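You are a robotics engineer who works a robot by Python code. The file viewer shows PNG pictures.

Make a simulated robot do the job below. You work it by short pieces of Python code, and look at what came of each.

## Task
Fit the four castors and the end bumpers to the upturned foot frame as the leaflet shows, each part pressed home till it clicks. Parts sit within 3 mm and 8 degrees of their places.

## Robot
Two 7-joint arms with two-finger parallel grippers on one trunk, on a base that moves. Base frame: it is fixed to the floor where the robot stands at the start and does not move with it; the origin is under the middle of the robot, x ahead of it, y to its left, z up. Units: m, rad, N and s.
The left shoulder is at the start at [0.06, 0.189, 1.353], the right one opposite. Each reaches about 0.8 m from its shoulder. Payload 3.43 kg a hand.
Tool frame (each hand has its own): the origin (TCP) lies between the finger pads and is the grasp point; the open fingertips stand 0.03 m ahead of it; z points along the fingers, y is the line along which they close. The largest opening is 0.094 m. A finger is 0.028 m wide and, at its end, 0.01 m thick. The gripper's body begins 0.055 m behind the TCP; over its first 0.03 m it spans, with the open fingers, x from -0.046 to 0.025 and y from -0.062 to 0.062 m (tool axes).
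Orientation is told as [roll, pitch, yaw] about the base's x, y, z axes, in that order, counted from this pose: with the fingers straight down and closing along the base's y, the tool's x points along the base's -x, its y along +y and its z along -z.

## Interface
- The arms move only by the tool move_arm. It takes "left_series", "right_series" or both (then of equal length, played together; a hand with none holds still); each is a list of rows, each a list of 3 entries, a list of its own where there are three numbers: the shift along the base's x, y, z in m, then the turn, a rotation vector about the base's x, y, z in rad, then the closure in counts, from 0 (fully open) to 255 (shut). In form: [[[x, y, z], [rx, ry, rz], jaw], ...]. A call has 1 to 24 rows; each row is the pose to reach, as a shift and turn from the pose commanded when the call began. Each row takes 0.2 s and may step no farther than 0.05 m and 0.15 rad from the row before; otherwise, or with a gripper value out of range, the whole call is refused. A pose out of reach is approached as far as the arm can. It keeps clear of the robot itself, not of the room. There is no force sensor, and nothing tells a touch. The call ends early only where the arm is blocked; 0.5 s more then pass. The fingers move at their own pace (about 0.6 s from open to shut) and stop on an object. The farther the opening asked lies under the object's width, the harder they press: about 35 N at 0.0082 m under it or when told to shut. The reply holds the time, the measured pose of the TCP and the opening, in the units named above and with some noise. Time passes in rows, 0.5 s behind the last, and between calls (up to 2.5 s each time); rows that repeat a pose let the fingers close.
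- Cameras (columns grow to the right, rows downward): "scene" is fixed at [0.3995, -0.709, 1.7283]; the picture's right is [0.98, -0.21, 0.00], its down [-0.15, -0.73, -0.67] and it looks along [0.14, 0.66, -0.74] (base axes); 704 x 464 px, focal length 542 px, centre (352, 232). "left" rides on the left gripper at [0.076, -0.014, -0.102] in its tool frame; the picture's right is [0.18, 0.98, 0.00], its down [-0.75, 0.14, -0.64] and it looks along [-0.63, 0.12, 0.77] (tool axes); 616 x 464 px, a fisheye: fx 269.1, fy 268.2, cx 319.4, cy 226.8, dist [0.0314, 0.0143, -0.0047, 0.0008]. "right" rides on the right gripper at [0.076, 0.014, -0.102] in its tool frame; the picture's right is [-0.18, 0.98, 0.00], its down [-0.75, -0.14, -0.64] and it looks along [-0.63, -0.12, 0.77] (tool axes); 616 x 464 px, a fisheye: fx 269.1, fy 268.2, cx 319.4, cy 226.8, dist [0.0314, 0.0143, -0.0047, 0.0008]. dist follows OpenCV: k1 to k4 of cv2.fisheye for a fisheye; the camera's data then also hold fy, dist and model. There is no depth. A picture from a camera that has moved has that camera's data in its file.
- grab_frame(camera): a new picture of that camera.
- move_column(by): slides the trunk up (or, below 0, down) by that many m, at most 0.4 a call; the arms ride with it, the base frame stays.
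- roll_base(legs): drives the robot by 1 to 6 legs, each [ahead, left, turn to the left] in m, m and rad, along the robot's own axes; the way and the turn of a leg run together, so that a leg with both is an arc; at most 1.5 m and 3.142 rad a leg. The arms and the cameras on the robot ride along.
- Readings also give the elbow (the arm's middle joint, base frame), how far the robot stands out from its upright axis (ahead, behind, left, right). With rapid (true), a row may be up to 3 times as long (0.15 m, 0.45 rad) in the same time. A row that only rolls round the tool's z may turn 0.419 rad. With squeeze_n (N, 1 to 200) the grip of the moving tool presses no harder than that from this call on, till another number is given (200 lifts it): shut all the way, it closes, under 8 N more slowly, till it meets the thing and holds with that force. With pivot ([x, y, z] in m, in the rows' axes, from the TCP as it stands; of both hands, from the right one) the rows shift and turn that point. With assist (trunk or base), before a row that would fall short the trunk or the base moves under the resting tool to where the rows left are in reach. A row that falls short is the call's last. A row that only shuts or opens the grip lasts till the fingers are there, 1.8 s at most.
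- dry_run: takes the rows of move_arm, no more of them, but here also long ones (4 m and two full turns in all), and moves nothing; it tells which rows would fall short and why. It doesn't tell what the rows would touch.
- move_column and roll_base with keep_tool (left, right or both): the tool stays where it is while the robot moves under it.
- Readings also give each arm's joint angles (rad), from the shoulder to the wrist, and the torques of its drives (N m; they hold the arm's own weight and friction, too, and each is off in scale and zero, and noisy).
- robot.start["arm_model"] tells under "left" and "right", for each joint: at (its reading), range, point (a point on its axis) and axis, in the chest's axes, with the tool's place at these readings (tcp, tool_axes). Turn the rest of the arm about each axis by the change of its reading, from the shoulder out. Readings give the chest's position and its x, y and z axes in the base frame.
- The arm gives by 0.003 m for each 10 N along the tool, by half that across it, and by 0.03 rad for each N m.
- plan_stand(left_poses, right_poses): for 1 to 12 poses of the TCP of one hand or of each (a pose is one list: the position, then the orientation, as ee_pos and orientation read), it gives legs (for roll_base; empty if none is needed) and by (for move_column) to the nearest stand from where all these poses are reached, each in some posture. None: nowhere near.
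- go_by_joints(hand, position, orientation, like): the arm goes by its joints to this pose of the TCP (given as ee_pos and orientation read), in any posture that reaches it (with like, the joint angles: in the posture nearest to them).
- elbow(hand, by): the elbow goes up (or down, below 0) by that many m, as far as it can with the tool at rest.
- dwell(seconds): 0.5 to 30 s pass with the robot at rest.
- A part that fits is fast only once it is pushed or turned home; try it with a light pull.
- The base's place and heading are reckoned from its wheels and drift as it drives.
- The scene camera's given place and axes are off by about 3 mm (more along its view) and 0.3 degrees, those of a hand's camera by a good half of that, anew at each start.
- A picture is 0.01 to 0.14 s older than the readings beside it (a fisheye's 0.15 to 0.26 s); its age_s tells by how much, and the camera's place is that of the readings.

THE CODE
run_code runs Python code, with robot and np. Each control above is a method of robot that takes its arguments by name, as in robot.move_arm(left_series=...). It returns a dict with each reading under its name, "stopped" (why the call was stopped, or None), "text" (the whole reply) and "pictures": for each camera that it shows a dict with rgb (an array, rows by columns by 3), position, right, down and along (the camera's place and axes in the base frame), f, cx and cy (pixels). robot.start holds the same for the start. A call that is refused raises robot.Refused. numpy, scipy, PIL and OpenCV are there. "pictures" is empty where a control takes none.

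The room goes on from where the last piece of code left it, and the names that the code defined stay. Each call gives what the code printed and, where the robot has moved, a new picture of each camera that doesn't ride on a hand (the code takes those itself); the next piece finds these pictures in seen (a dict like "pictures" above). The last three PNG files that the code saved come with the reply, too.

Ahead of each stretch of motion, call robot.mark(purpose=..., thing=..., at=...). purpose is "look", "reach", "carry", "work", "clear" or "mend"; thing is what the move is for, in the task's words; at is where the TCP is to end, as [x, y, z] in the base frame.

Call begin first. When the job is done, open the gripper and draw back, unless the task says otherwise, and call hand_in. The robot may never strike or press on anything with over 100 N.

Request:
begin()

```text
The code runs in /workdir/runs/start0.
clock: 0.0
left_ee_pos: [0.3834, 0.1569, 1.1751]
left_orientation: [0.0, 0.0, -0.001]
left_gripper_width: 0.0939
left_joint angles: [-0.098, 0.288, 0.387, 2.004, 0.002, 0.463, 0.098]
left_joint torques: [-0.37, -10.26, -7.65, -3.07, -0.05, -0.02, -0.02]
left_elbow: [0.2311, 0.17, 1.6099]
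right_ee_pos: [0.3304, -0.4255, 1.1938]
right_orientation: [0.001, 0.003, 0.0]
right_gripper_width: 0.0939
right_joint angles: [0.719, 0.213, 0.559, 1.737, 0.0, 0.634, -0.719]
right_joint torques: [-0.17, -6.84, -5.15, -3.08, -0.02, 0.12, -0.02]
right_elbow: [0.1872, -0.3009, 1.5992]
trunk travel left (down, up): [-0.925, 0.065]
robot x, y, heading: [-0.0002, 0.0026, -0.001]
stands out: [0.429, 0.23, 0.26, 0.487]
chest position: [0.002, -0.0014, 1.3524]
chest axes: [[1.0, 0.0, -0.0012], [0.0, 1.0, 0.0007], [0.0012, -0.0007, 1.0]]
at 0 s; pictures: scene
```

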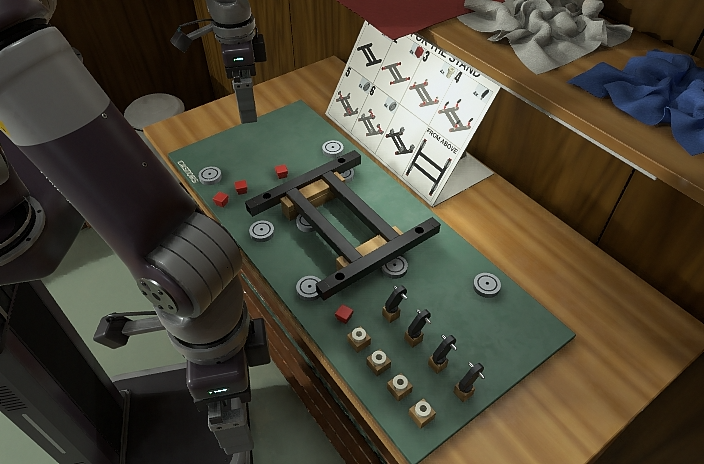

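```python
import numpy as np, cv2, json
from PIL import Image
print(robot.start.keys())
for k,v in robot.start.items():
    if k not in ('pictures','text'): print(k, v)
def save(p,name,s=1,crop=None):
    im=Image.fromarray(np.asarray(p['rgb']).astype(np.uint8))
    if crop: im=im.crop(crop)
    if s!=1: im=im.resize((int(im.width*s),int(im.height*s)),Image.LANCZOS)
    im.save(name)
S=robot.grab_frame(camera='scene')
print(S.keys())
sp=S['pictures']['scene']
print({k:v for k,v in sp.items() if k!='rgb'})
L=robot.grab_frame(camera='left')['pictures']['left']
R=robot.grab_frame(camera='right')['pictures']['right']
print({k:v for k,v in L.items() if k!='rgb'})
save(sp,'a.png',5,(315,10,515,215))
save(L,'l.png',2);save(R,'r.png',2)
```

```text
dict_keys(['stopped', 'text', 'clock', 'left_ee_pos', 'left_orientation', 'left_gripper_width', 'left_joint angles', 'left_joint torques', 'left_elbow', 'right_ee_pos', 'right_orientation', 'right_gripper_width', 'right_joint angles', 'right_joint torques', 'right_elbow', 'trunk travel left (down, up)', 'robot x, y, heading', 'stands out', 'chest position', 'chest axes', 'pictures', 'arm_model'])
stopped None
clock 0.0
left_ee_pos [0.3834, 0.1569, 1.1751]
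left_orientation [0.0, 0.0, -0.001]
left_gripper_width 0.0939
left_joint angles [-0.098, 0.288, 0.387, 2.004, 0.002, 0.463, 0.098]
left_joint torques [-0.37, -10.26, -7.65, -3.07, -0.05, -0.02, -0.02]
left_elbow [0.2311, 0.17, 1.6099]
right_ee_pos [0.3304, -0.4255, 1.1938]
right_orientation [0.001, 0.003, 0.0]
right_gripper_width 0.0939
right_joint angles [0.719, 0.213, 0.559, 1.737, 0.0, 0.634, -0.719]
right_joint torques [-0.17, -6.84, -5.15, -3.08, -0.02, 0.12, -0.02]
right_elbow [0.1872, -0.3009, 1.5992]
trunk travel left (down, up) [-0.925, 0.065]
robot x, y, heading [-0.0002, 0.0026, -0.001]
stands out [0.429, 0.23, 0.26, 0.487]
chest position [0.002, -0.0014, 1.3524]
chest axes [[1.0, 0.0, -0.0012], [0.0, 1.0, 0.0007], [0.0012, -0.0007, 1.0]]
arm_model {'left': {'at': [-0.09844, 0.28728, 0.38711, 2.00416, 0.00122, 0.46181, 0.09704], 'range': [[-2.25147, 2.25147], [-0.31416, 2.70526], [-0.45379, 1.65806], [0.03491, 2.56563], [-2.86234, 2.86234], [-2.00713, 0.95993], [-3.00197, 3.00197]], 'point': [[0.0585, 0.1898, -0.0997], [0.0584, 0.1898, 0.0003], [0.1029, 0.1855, 0.1526], [0.2284, 0.1732, 0.2551], [0.2979, 0.1663, 0.1933], [0.3798, 0.1581, 0.0288], [0.38, 0.158, -0.0412]], 'axis': [[-0.0012, 0.0007, 1.0], [0.0983, 0.9952, -0.0006], [0.0983, 0.9952, -0.0006], [0.0983, 0.9952, -0.0006], [-0.4455, 0.0446, 0.8942], [0.0972, 0.9953, -0.0012], [-0.0023, 0.0014, 1.0]], 'slides': [False, False, False, False, False, False, False], 'tcp': [0.3803, 0.1578, -0.1762], 'tool_axes': [[-1.0, 0.0002, -0.0023], [0.0002, 1.0, -0.0014], [0.0023, -0.0014, -1.0]]}, 'right': {'at': [0.71925, 0.21328, 0.55833, 1.7373, 0.00017, 0.63268, -0.71925], 'range': [[-2.25147, 2.25147], [-0.31416, 2.70526], [-0.45379, 1.65806], [0.03491, 2.56563], [-2.86234, 2.86234], [-2.00713, 0.95993], [-3.00197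, 3.00197]], 'point': [[0.0585, -0.1879, -0.0994], [0.0584, -0.1878, 0.0006], [0.0834, -0.2098, 0.1558], [0.1853, -0.2991, 0.2456], [0.2449, -0.3513, 0.1965], [0.3269, -0.423, 0.0483], [0.327, -0.4231, -0.0217]], 'axis': [[0.0012, -0.0007, -1.0], [0.6588, 0.7523, 0.0002], [0.6588, 0.7523, 0.0002], [0.6588, 0.7523, 0.0002], [0.4459, -0.3903, -0.8055], [0.6589, 0.7522, 0.0003], [0.0013, -0.0008, -1.0]], 'slides': [False, False, False, False, False, False, False], 'tcp': [0.3272, -0.4232, -0.1567], 'tool_axes': [[-1.0, 0.0, -0.0013], [0.0, 1.0, -0.0008], [0.0013, -0.0008, -1.0]]}}
dict_keys(['stopped', 'text', 'taken', 'pictures'])
{'position': array([ 0.3995, -0.709 ,  1.7283]), 'right': array([ 0.9786, -0.2056,  0.    ]), 'down': array([-0.1524, -0.7253, -0.6714]), 'along': array([ 0.138 ,  0.657 , -0.7411]), 'f': 542.1, 'cx': 352.0, 'cy': 232.0, 'age_s': 0.044}
{'position': array([0.3074, 0.1414, 1.2783]), 'right': array([-0.1838,  0.983 ,  0.0012]), 'down': array([0.7524, 0.1399, 0.6436]), 'along': array([ 0.6325,  0.1191, -0.7653]), 'f': 269.1, 'cx': 319.4, 'cy': 226.8, 'fy': 268.2, 'dist': array([ 0.0314,  0.0143, -0.0047,  0.0008]), 'model': 'fisheye', 'age_s': 0.232}
at 0 s; pictures: a.png, l.png, r.png
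```

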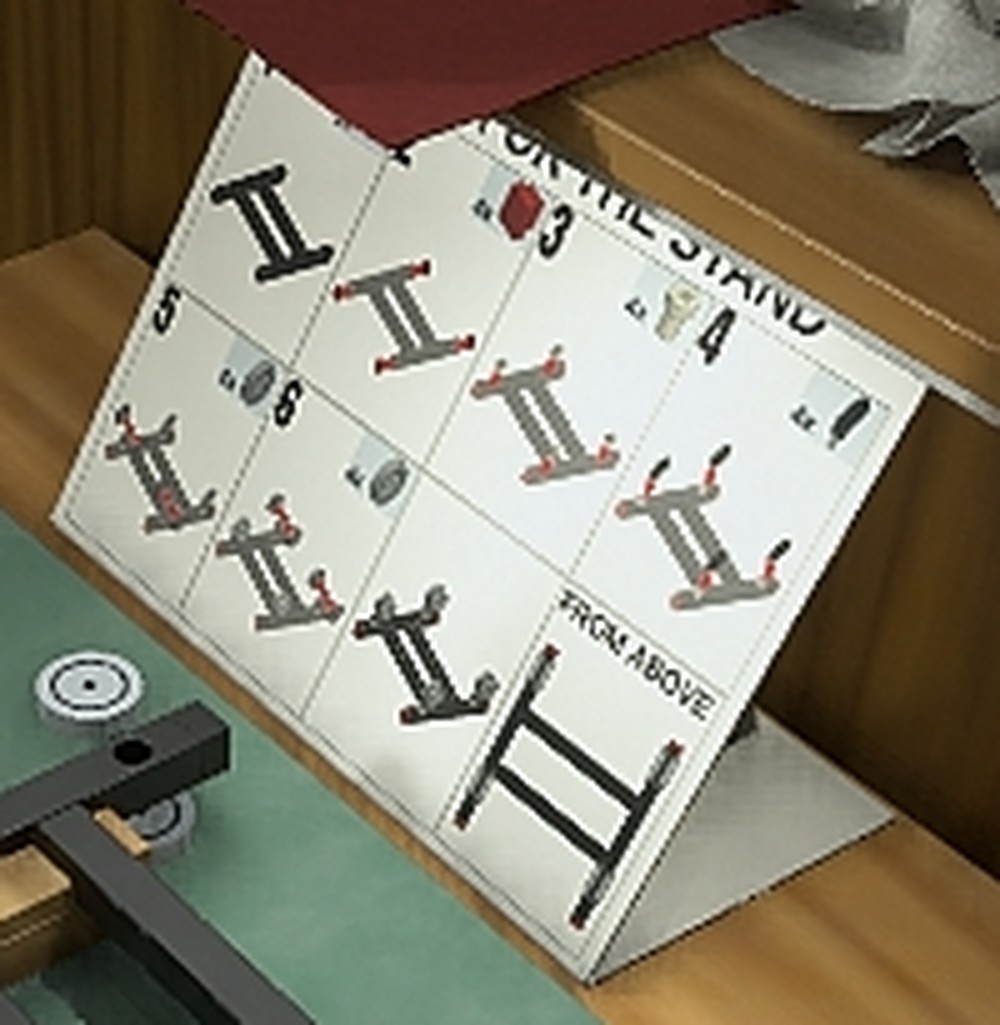

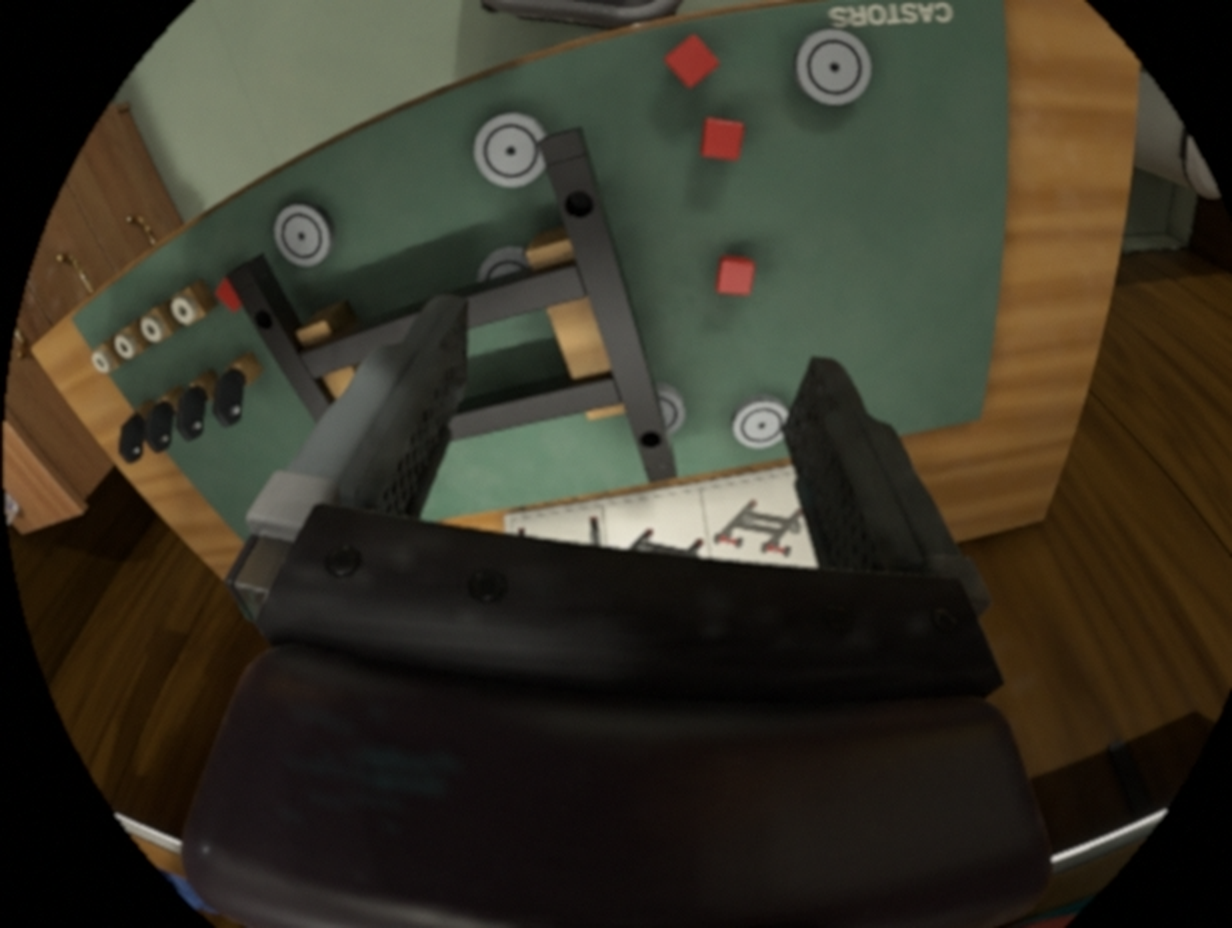

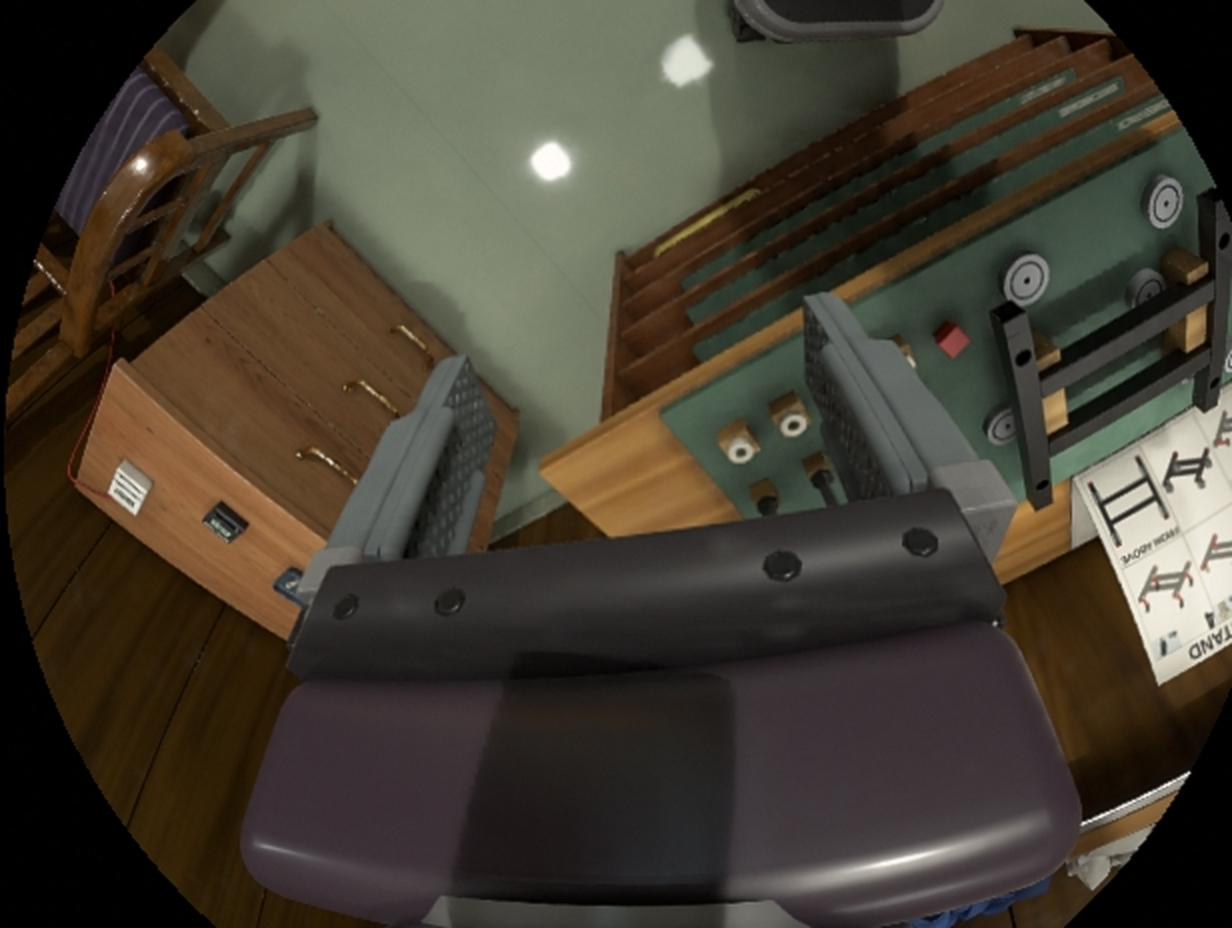

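```python
def avg(cam,n=8):
    ps=[robot.grab_frame(camera=cam)['pictures'][cam] for i in range(n)]
    p=dict(ps[-1]); p['rgb']=np.mean([np.asarray(q['rgb'],float) for q in ps],0)
    for k in ('position','right','down','along'):
        p[k]=np.mean([q[k] for q in ps],0)
    return p
def save(p,name,s=1,crop=None,g=1.0):
    a=np.asarray(p['rgb']).astype(float)
    a=255*(np.clip(a,0,255)/255)**g
    im=Image.fromarray(a.astype(np.uint8))
    if crop: im=im.crop(crop)
    if s!=1: im=im.resize((int(im.width*s),int(im.height*s)),Image.BICUBIC)
    im.save(name)
S0=avg('scene',12);L0=avg('left');R0=avg('right')
save(S0,'a.png',6,(320,260,520,440),0.7)
save(S0,'b.png',5,(170,120,450,320),0.7)
save(S0,'c.png',7,(320,15,505,210))
```

```text
at 0 s; pictures: a.png, b.png, c.png
```

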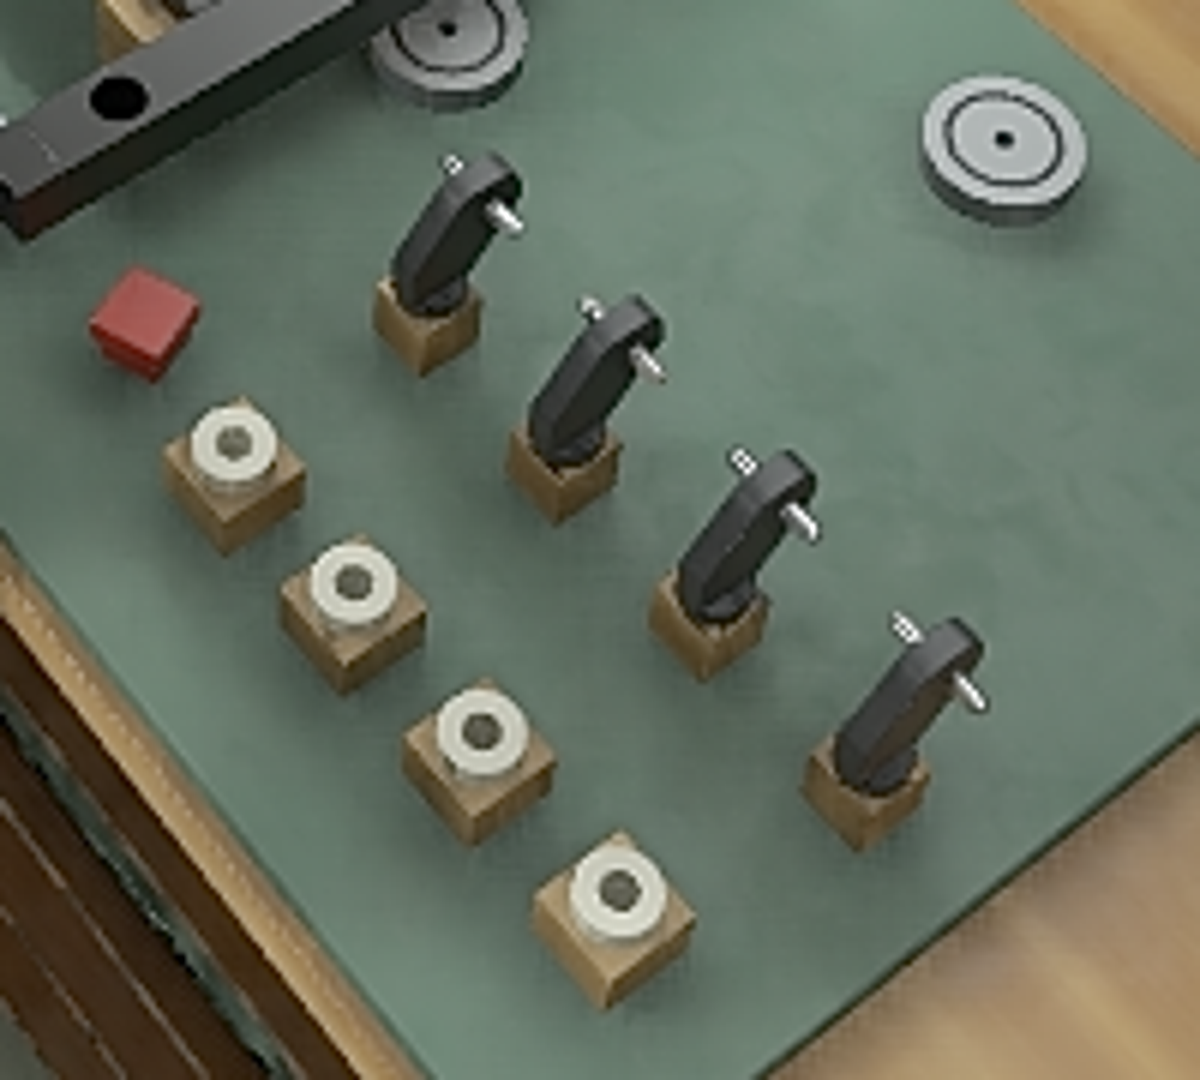

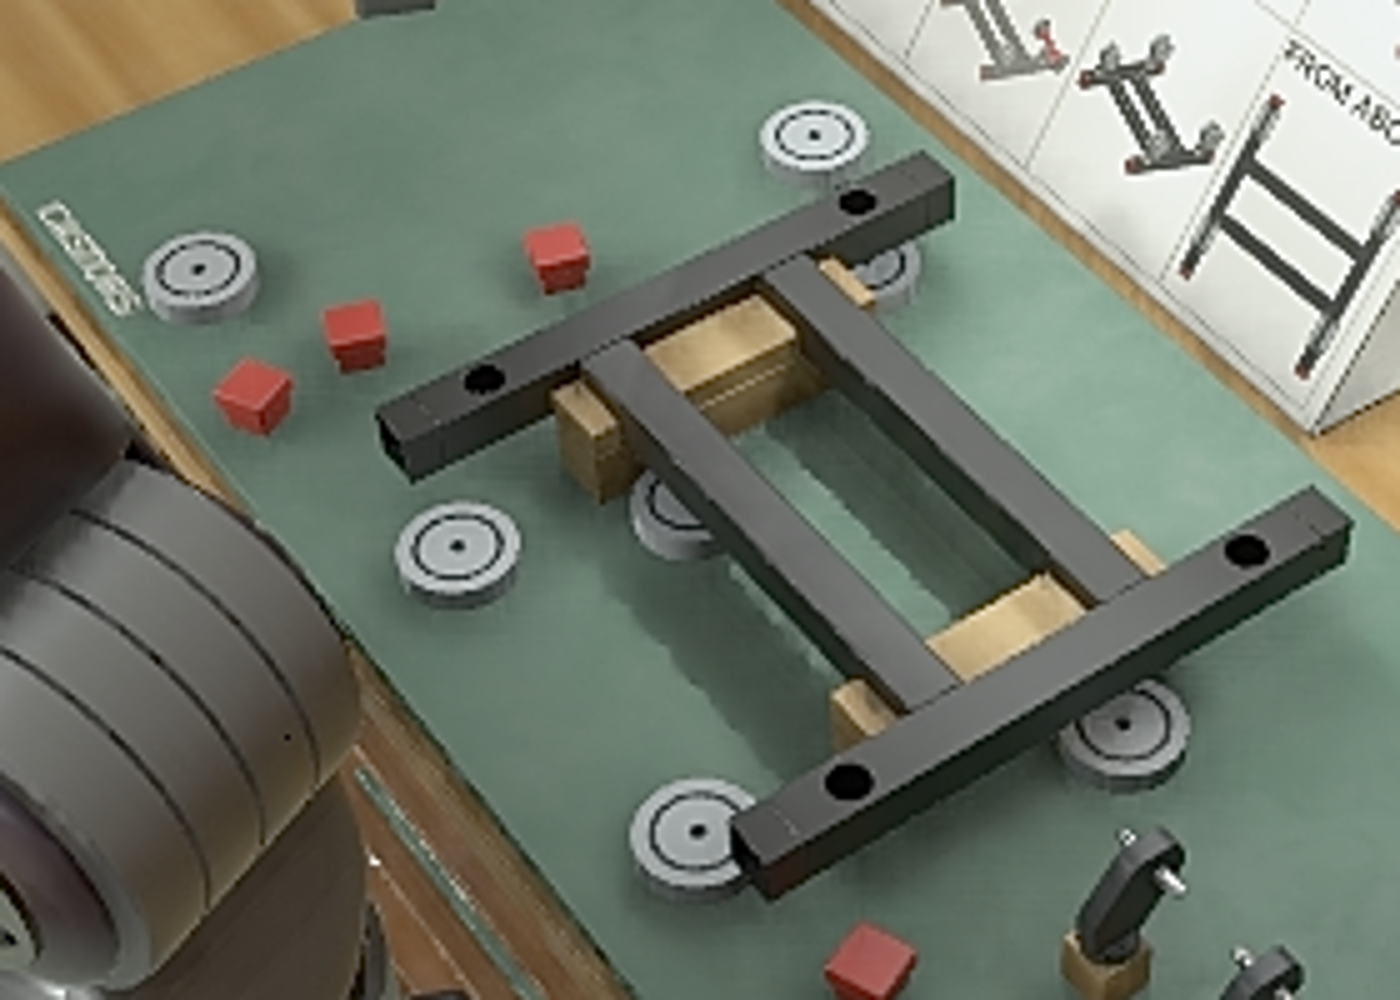

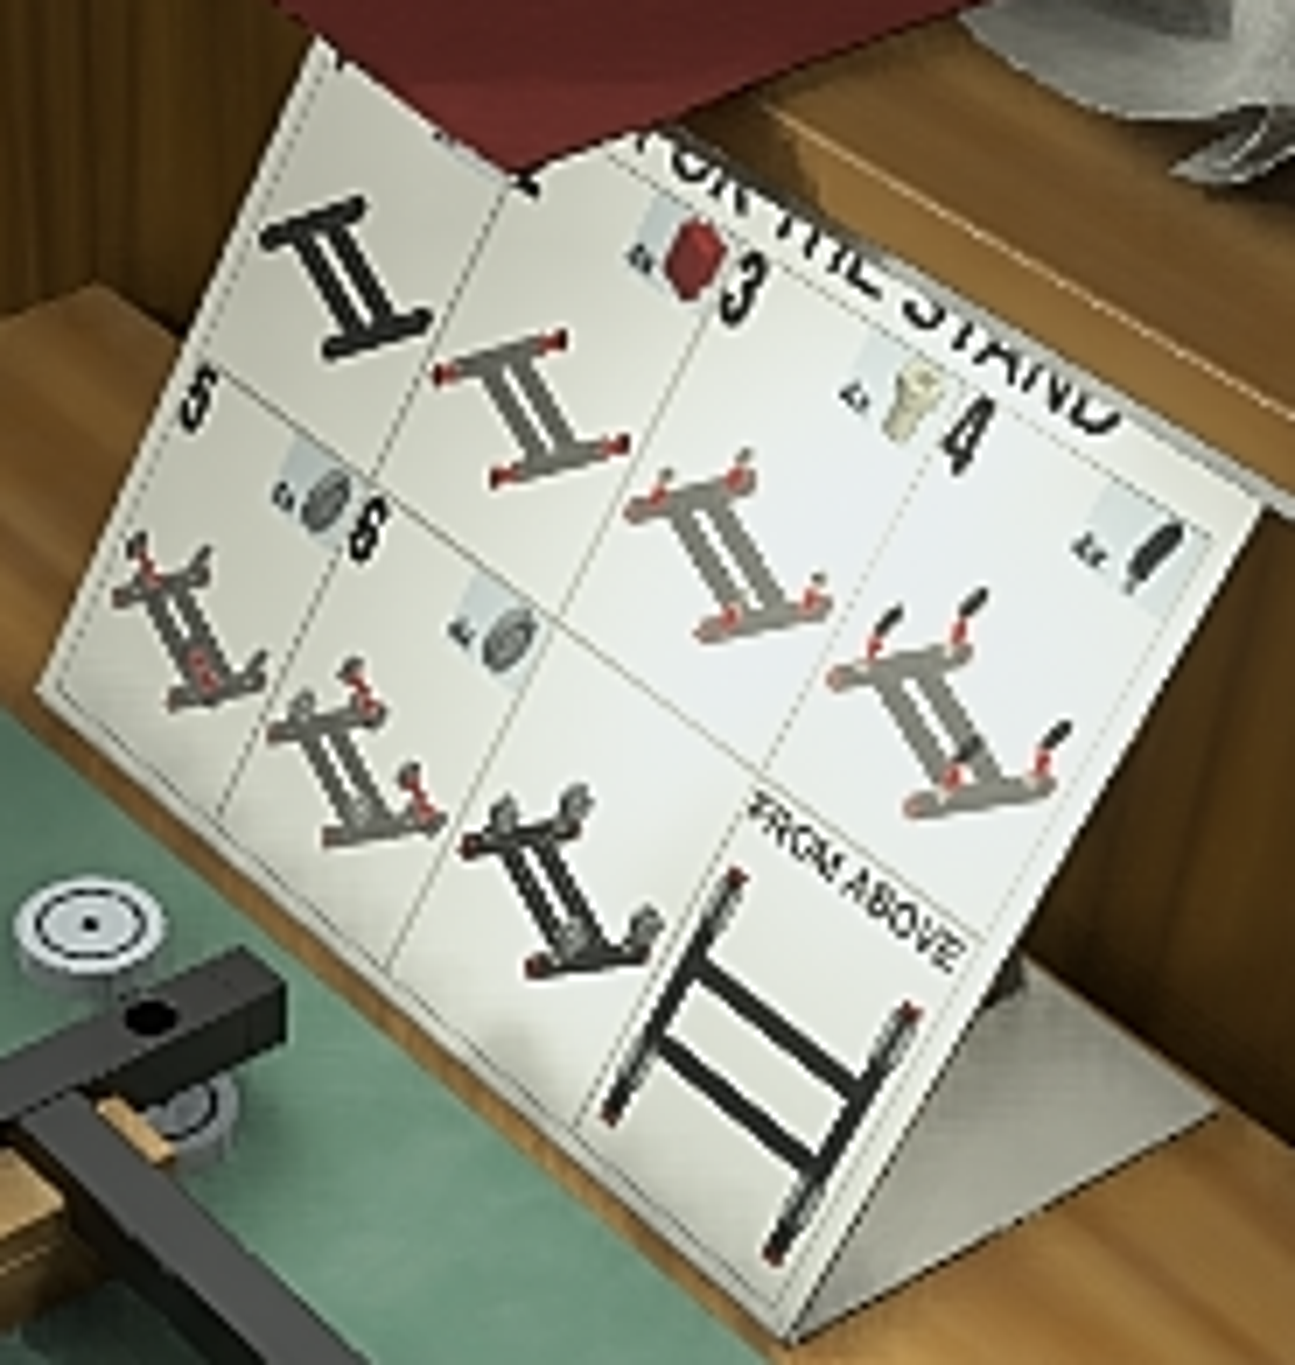

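```python
from scipy.spatial.transform import Rotation as Rot
from scipy.optimize import least_squares
def camR(p):
    M=np.array([p['right'],p['down'],p['along']],float).T
    u,s,vt=np.linalg.svd(M); return u@vt
def ray(p,uv):
    u,v=uv
    if p.get('model')=='fisheye':
        x=(u-p['cx'])/p['f']; y=(v-p['cy'])/p['fy']; rd=np.hypot(x,y); k=p['dist']; th=rd
        for i in range(20):
            f=th*(1+k[0]*th**2+k[1]*th**4+k[2]*th**6+k[3]*th**8)-rd
            df=1+3*k[0]*th**2+5*k[1]*th**4+7*k[2]*th**6+9*k[3]*th**8
            th-=f/df
        d=np.array([np.sin(th)*x/max(rd,1e-9),np.sin(th)*y/max(rd,1e-9),np.cos(th)])
    else:
        d=np.array([(u-p['cx'])/p['f'],(v-p['cy'])/p['f'],1]); d/=np.linalg.norm(d)
    return np.array(p['position'],float),camR(p)@d
def proj(p,X):
    X=np.asarray(X,float); c=(X-p['position'])@camR(p)
    if p.get('model')=='fisheye':
        r=np.hypot(c[...,0],c[...,1]); th=np.arctan2(r,c[...,2]); k=p['dist']
        rd=th*(1+k[0]*th**2+k[1]*th**4+k[2]*th**6+k[3]*th**8)
        s=rd/np.maximum(r,1e-12)
        return np.stack([p['cx']+p['f']*s*c[...,0],p['cy']+p['fy']*s*c[...,1]],-1)
    return np.stack([p['cx']+p['f']*c[...,0]/c[...,2],p['cy']+p['f']*c[...,1]/c[...,2]],-1)
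def onz(p,uv,z):
    o,d=ray(p,uv); return o+d*(z-o[2])/d[2]
def tri(obs):
    A=np.zeros((3,3));b=np.zeros(3)
    for p,uv in obs:
        o,d=ray(p,uv); M=np.eye(3)-np.outer(d,d); A+=M;b+=M@o
    X=np.linalg.solve(A,b)
    return X,[np.round(proj(p,X)-np.array(uv),1).tolist() for p,uv in obs]
np.set_printoptions(precision=4,suppress=True,linewidth=160)
def cz(x,y,crop,s): return (crop[0]+(x+0.5)/s-0.5,crop[1]+(y+0.5)/s-0.5)
b=lambda x,y:cz(x,y,(170,120),5)
h=lambda x,y:cz(x,y,(0,0),2)
a=lambda x,y:cz(x,y,(320,260),6)
pts={'hNL':[(S0,b(484,379)),(L0,h(579,204)),(R0,h(1224,243))],
'hFL':[(S0,b(857,202)),(L0,h(650,439)),(R0,h(1215,384))],
'hNR':[(S0,b(849,781)),(L0,h(264,319)),(R0,h(1023,356))],
'hFR':[(S0,b(1246,550)),(R0,h(1042,485))],
'w1':[(S0,b(199,269)),(L0,h(834,67))],
'w2':[(S0,b(457,545)),(L0,h(511,150)),(R0,h(1165,203))],
'w3':[(S0,b(698,831)),(L0,h(301,236)),(R0,h(1026,280))],
'w4':[(S0,b(814,135)),(L0,h(761,426))],
'b1':[(S0,b(254,383)),(L0,h(692,61))],
'b2':[(S0,b(354,319)),(L0,h(723,139))],
'b3':[(S0,b(557,243)),(L0,h(736,276))],
'b4':[(S0,a(145,315)),(R0,h(953,342))],
's1':[(S0,a(233,442)),(L0,h(183,310))],
's2':[(S0,a(354,582)),(L0,h(151,328))],
's3':[(S0,a(482,732)),(L0,h(124,346)),(R0,h(793,424))],
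's4':[(S0,a(619,890)),(L0,h(101,361)),(R0,h(740,450))],
}
T={}
for k,o in pts.items():
    T[k],e=tri(o);print(k,T[k],e)
save(L0,'a.png',5,(200,40,440,260),0.7)
save(L0,'b.png',7,(30,110,190,250),0.7)
save(R0,'c.png',5,(400,70,616,350),0.7)
```

```text
hNL [0.3923 0.1206 0.944 ] [[0.1, 0.9], [0.4, -0.2], [0.8, 0.6]]
hFL [0.5649 0.1995 0.9441] [[-0.3, 0.8], [0.6, -0.8], [0.3, 1.2]]
hNR [ 0.4995 -0.1161  0.9444] [[-0.6, 0.8], [0.6, -1.2], [0.5, 2.0]]
hFR [ 0.6778 -0.0291  0.9358] [[0.2, 0.6], [0.6, 0.1]]
w1 [0.2725 0.2624 0.9057] [[-0.1, 0.0], [-0.1, 0.2]]
w2 [0.3705 0.0671 0.9027] [[-0.1, 1.4], [0.5, -0.5], [1.1, 1.1]]
w3 [ 0.4452 -0.0976  0.9043] [[-0.3, 0.9], [0.4, -1.0], [0.7, 1.5]]
w4 [0.5634 0.2985 0.9063] [[0.0, -0.0], [-0.0, -0.0]]
b1 [0.2944 0.1719 0.9151] [[-0.3, 0.1], [-0.1, 0.5]]
b2 [0.3394 0.2019 0.9166] [[-0.3, 0.1], [-0.0, 0.6]]
b3 [0.4326 0.2358 0.9145] [[-0.4, 0.3], [0.1, 0.8]]
b4 [ 0.4978 -0.1691  0.906 ] [[0.1, 0.6], [0.5, 0.1]]
s1 [ 0.5121 -0.2262  0.9224] [[-0.0, 0.0], [0.0, 0.0]]
s2 [ 0.5347 -0.2769  0.922 ] [[-0.4, 0.2], [0.1, 0.4]]
s3 [ 0.557  -0.3267  0.9204] [[-0.9, 0.3], [0.5, -0.6], [-0.1, 1.6]]
s4 [ 0.5798 -0.3765  0.9195] [[-1.2, 0.6], [0.6, -0.5], [-0.0, 1.7]]
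at 0 s; pictures: a.png, b.png, c.png
```

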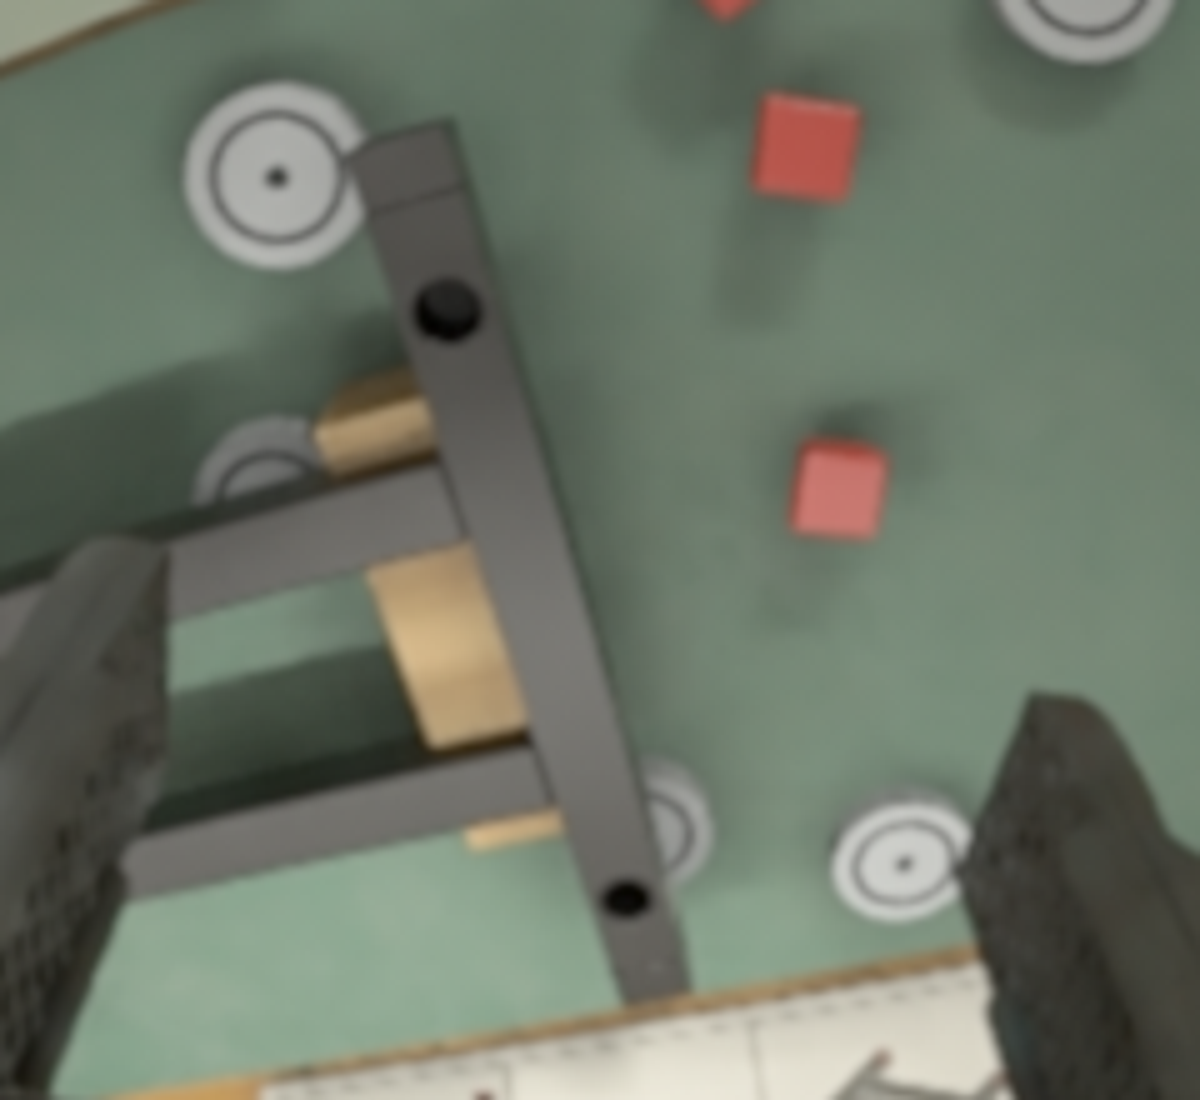

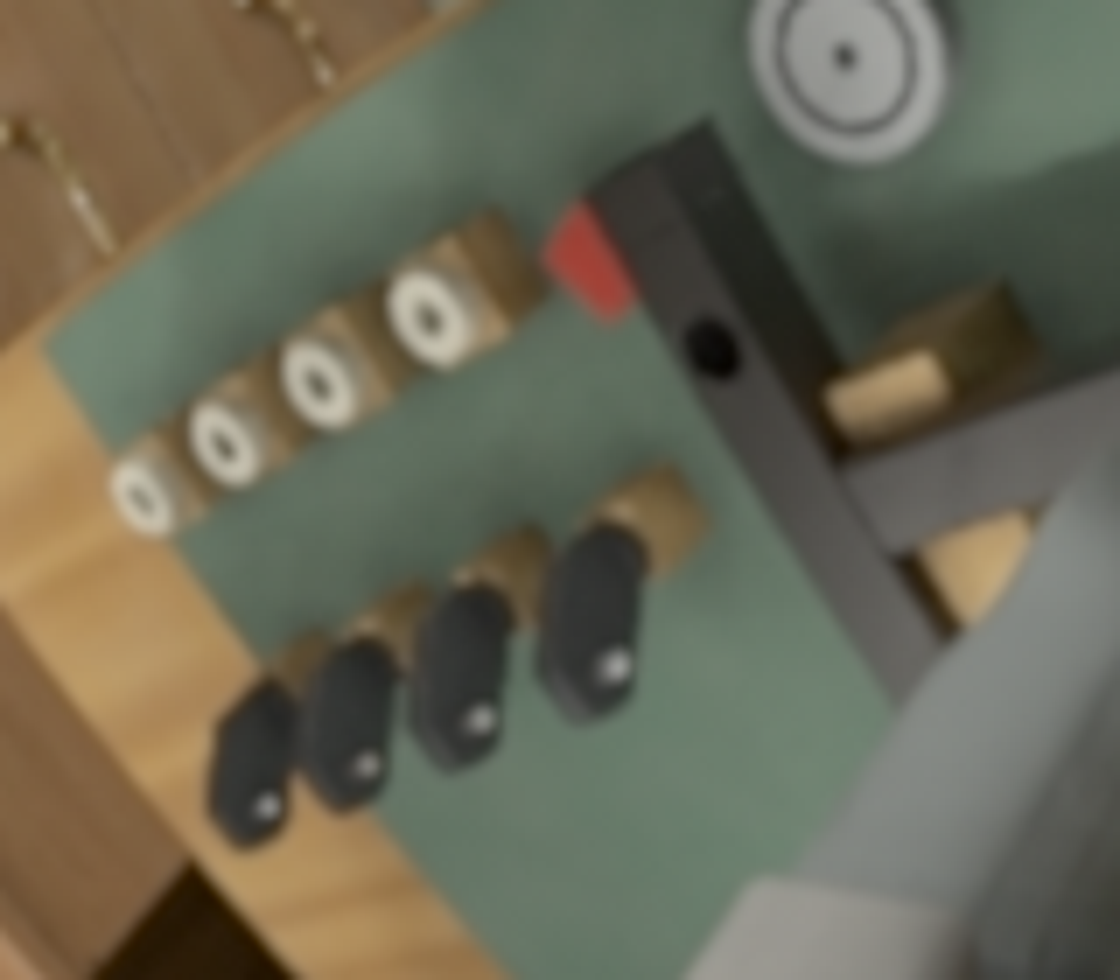

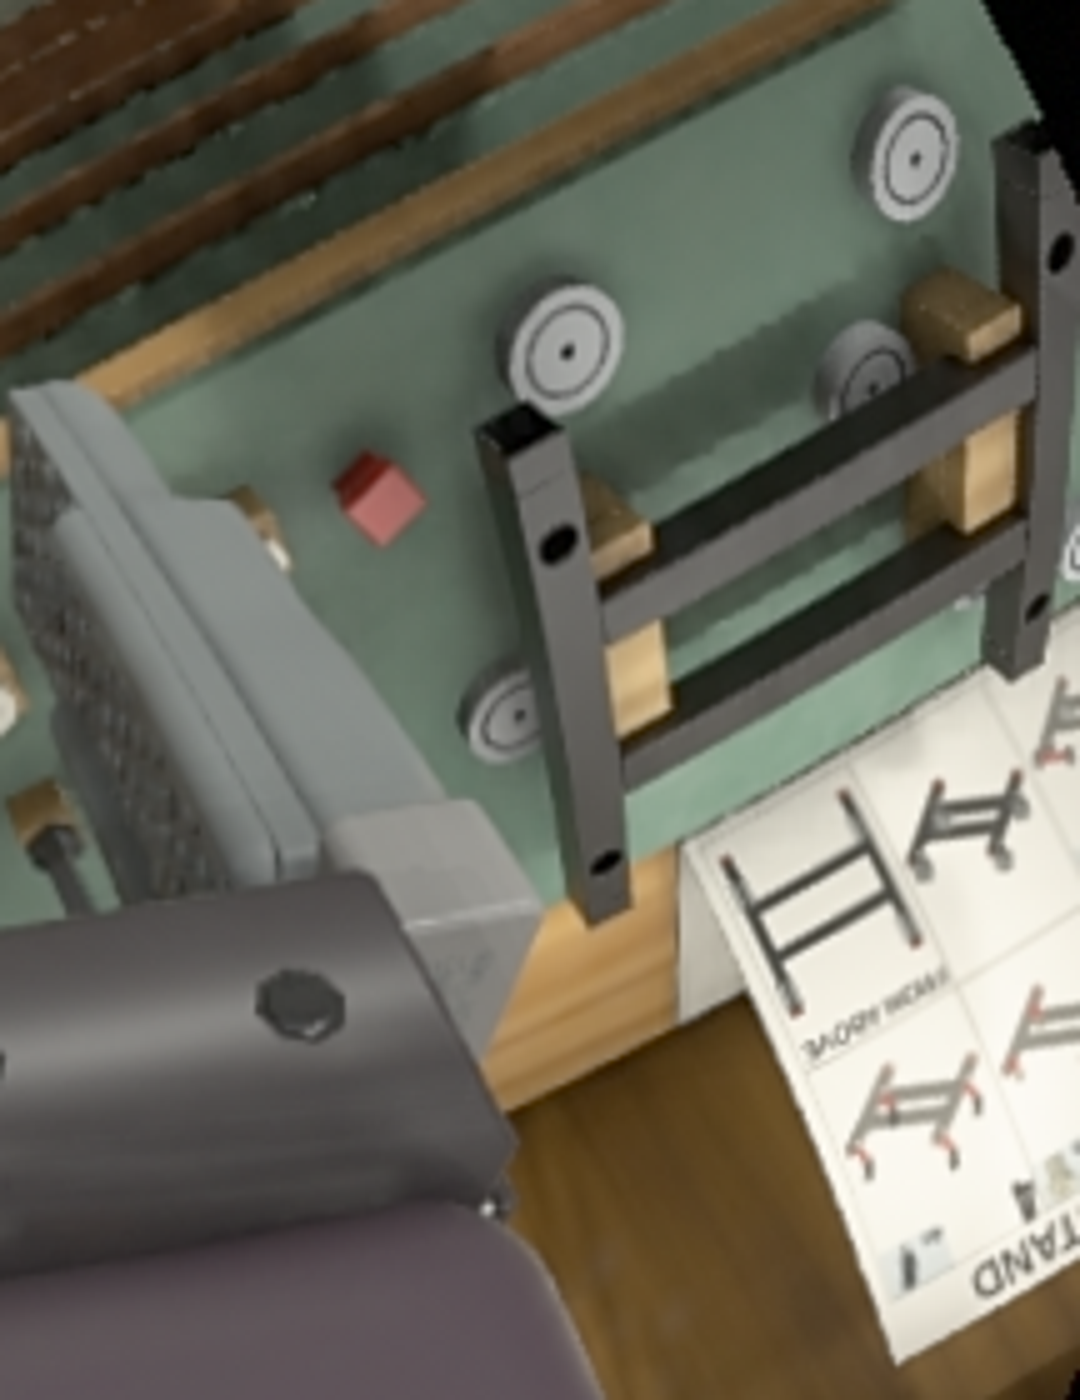

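```python
ang=np.radians(24.5)
U=np.array([np.cos(ang),np.sin(ang),0]);V=np.array([-np.sin(ang),np.cos(ang),0]);Z=np.array([0,0,1.])
C=np.array([0.5321,0.0417,0])
def W(u,v,z): return C+u*U+v*V+z*Z
def uvz(X): X=np.asarray(X); return np.array([(X-C)@U,(X-C)@V,X[2]])
for k in T: print(k,uvz(T[k]))
def warp(p,O,ex,ey,w,h,res):
    xs,ys=np.meshgrid(np.arange(w)*res,np.arange(h)*res)
    X=O+xs[...,None]*ex+ys[...,None]*ey
    q=proj(p,X).astype(np.float32)
    return cv2.remap(np.asarray(p['rgb'],np.float32),q[...,0],q[...,1],cv2.INTER_CUBIC)
def wsave(img,name,g=0.7):
    Image.fromarray((255*(np.clip(img,0,255)/255)**g).astype(np.uint8)).save(name)
c=lambda x,y:cz(x,y,(320,15),7)
r5=lambda x,y:cz(x,y,(400,70),5)
BR,e=tri([(S0,c(788,1343)),(R0,r5(680,845))]);print(uvz(BR),e)
TR,e=tri([(S0,c(1260,503)),(R0,r5(898,1362))]);print(uvz(TR),e)
BL=onz(S0,c(35,692),BR[2]);print(uvz(BL))
ex=(BR-BL)/np.linalg.norm(BR-BL); ey=(BR-TR); ey-=ex*(ey@ex); hh=np.linalg.norm(ey); ey/=hh
wd=np.linalg.norm(BR-BL);print(wd,hh)
res=wd/1500
wsave(warp(S0,BL-ey*hh,ex,ey,1500,int(hh/res),res),'a.png',1)
wsave(warp(R0,BL-ey*hh,ex,ey,1500,int(hh/res),res),'b.png',1)
wsave(warp(S0,W(0.25,0.4,0.903),-V,-U,1600,900,0.00055),'c.png')
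```

```text
hNL [-0.0945  0.1297  0.944 ]
hFL [0.0953 0.13   0.9441]
hNR [-0.0951 -0.13    0.9444]
hFR [ 0.1032 -0.1249  0.9358]
w1 [-0.1447  0.3085  0.9057]
w2 [-0.1365  0.0901  0.9027]
w3 [-0.1369 -0.0907  0.9043]
w4 [0.135  0.2207 0.9063]
b1 [-0.1623  0.2171  0.9151]
b2 [-0.1089  0.2257  0.9166]
b3 [-0.0101  0.2179  0.9145]
b4 [-0.1186 -0.1776  0.906 ]
s1 [-0.1293 -0.2355  0.9224]
s2 [-0.1297 -0.291   0.922 ]
s3 [-0.1301 -0.3455  0.9204]
s4 [-0.13   -0.4003  0.9195]
[ 0.2166 -0.0484  0.8723] [[0.1, 0.3], [0.2, 0.0]]
[ 0.3395 -0.0596  1.1413] [[-0.8, -1.2], [-1.0, -0.1]]
[0.2211 0.3818 0.8723]
0.4301999365309422 0.29573893397687123
at 0 s; pictures: a.png, b.png, c.png
```

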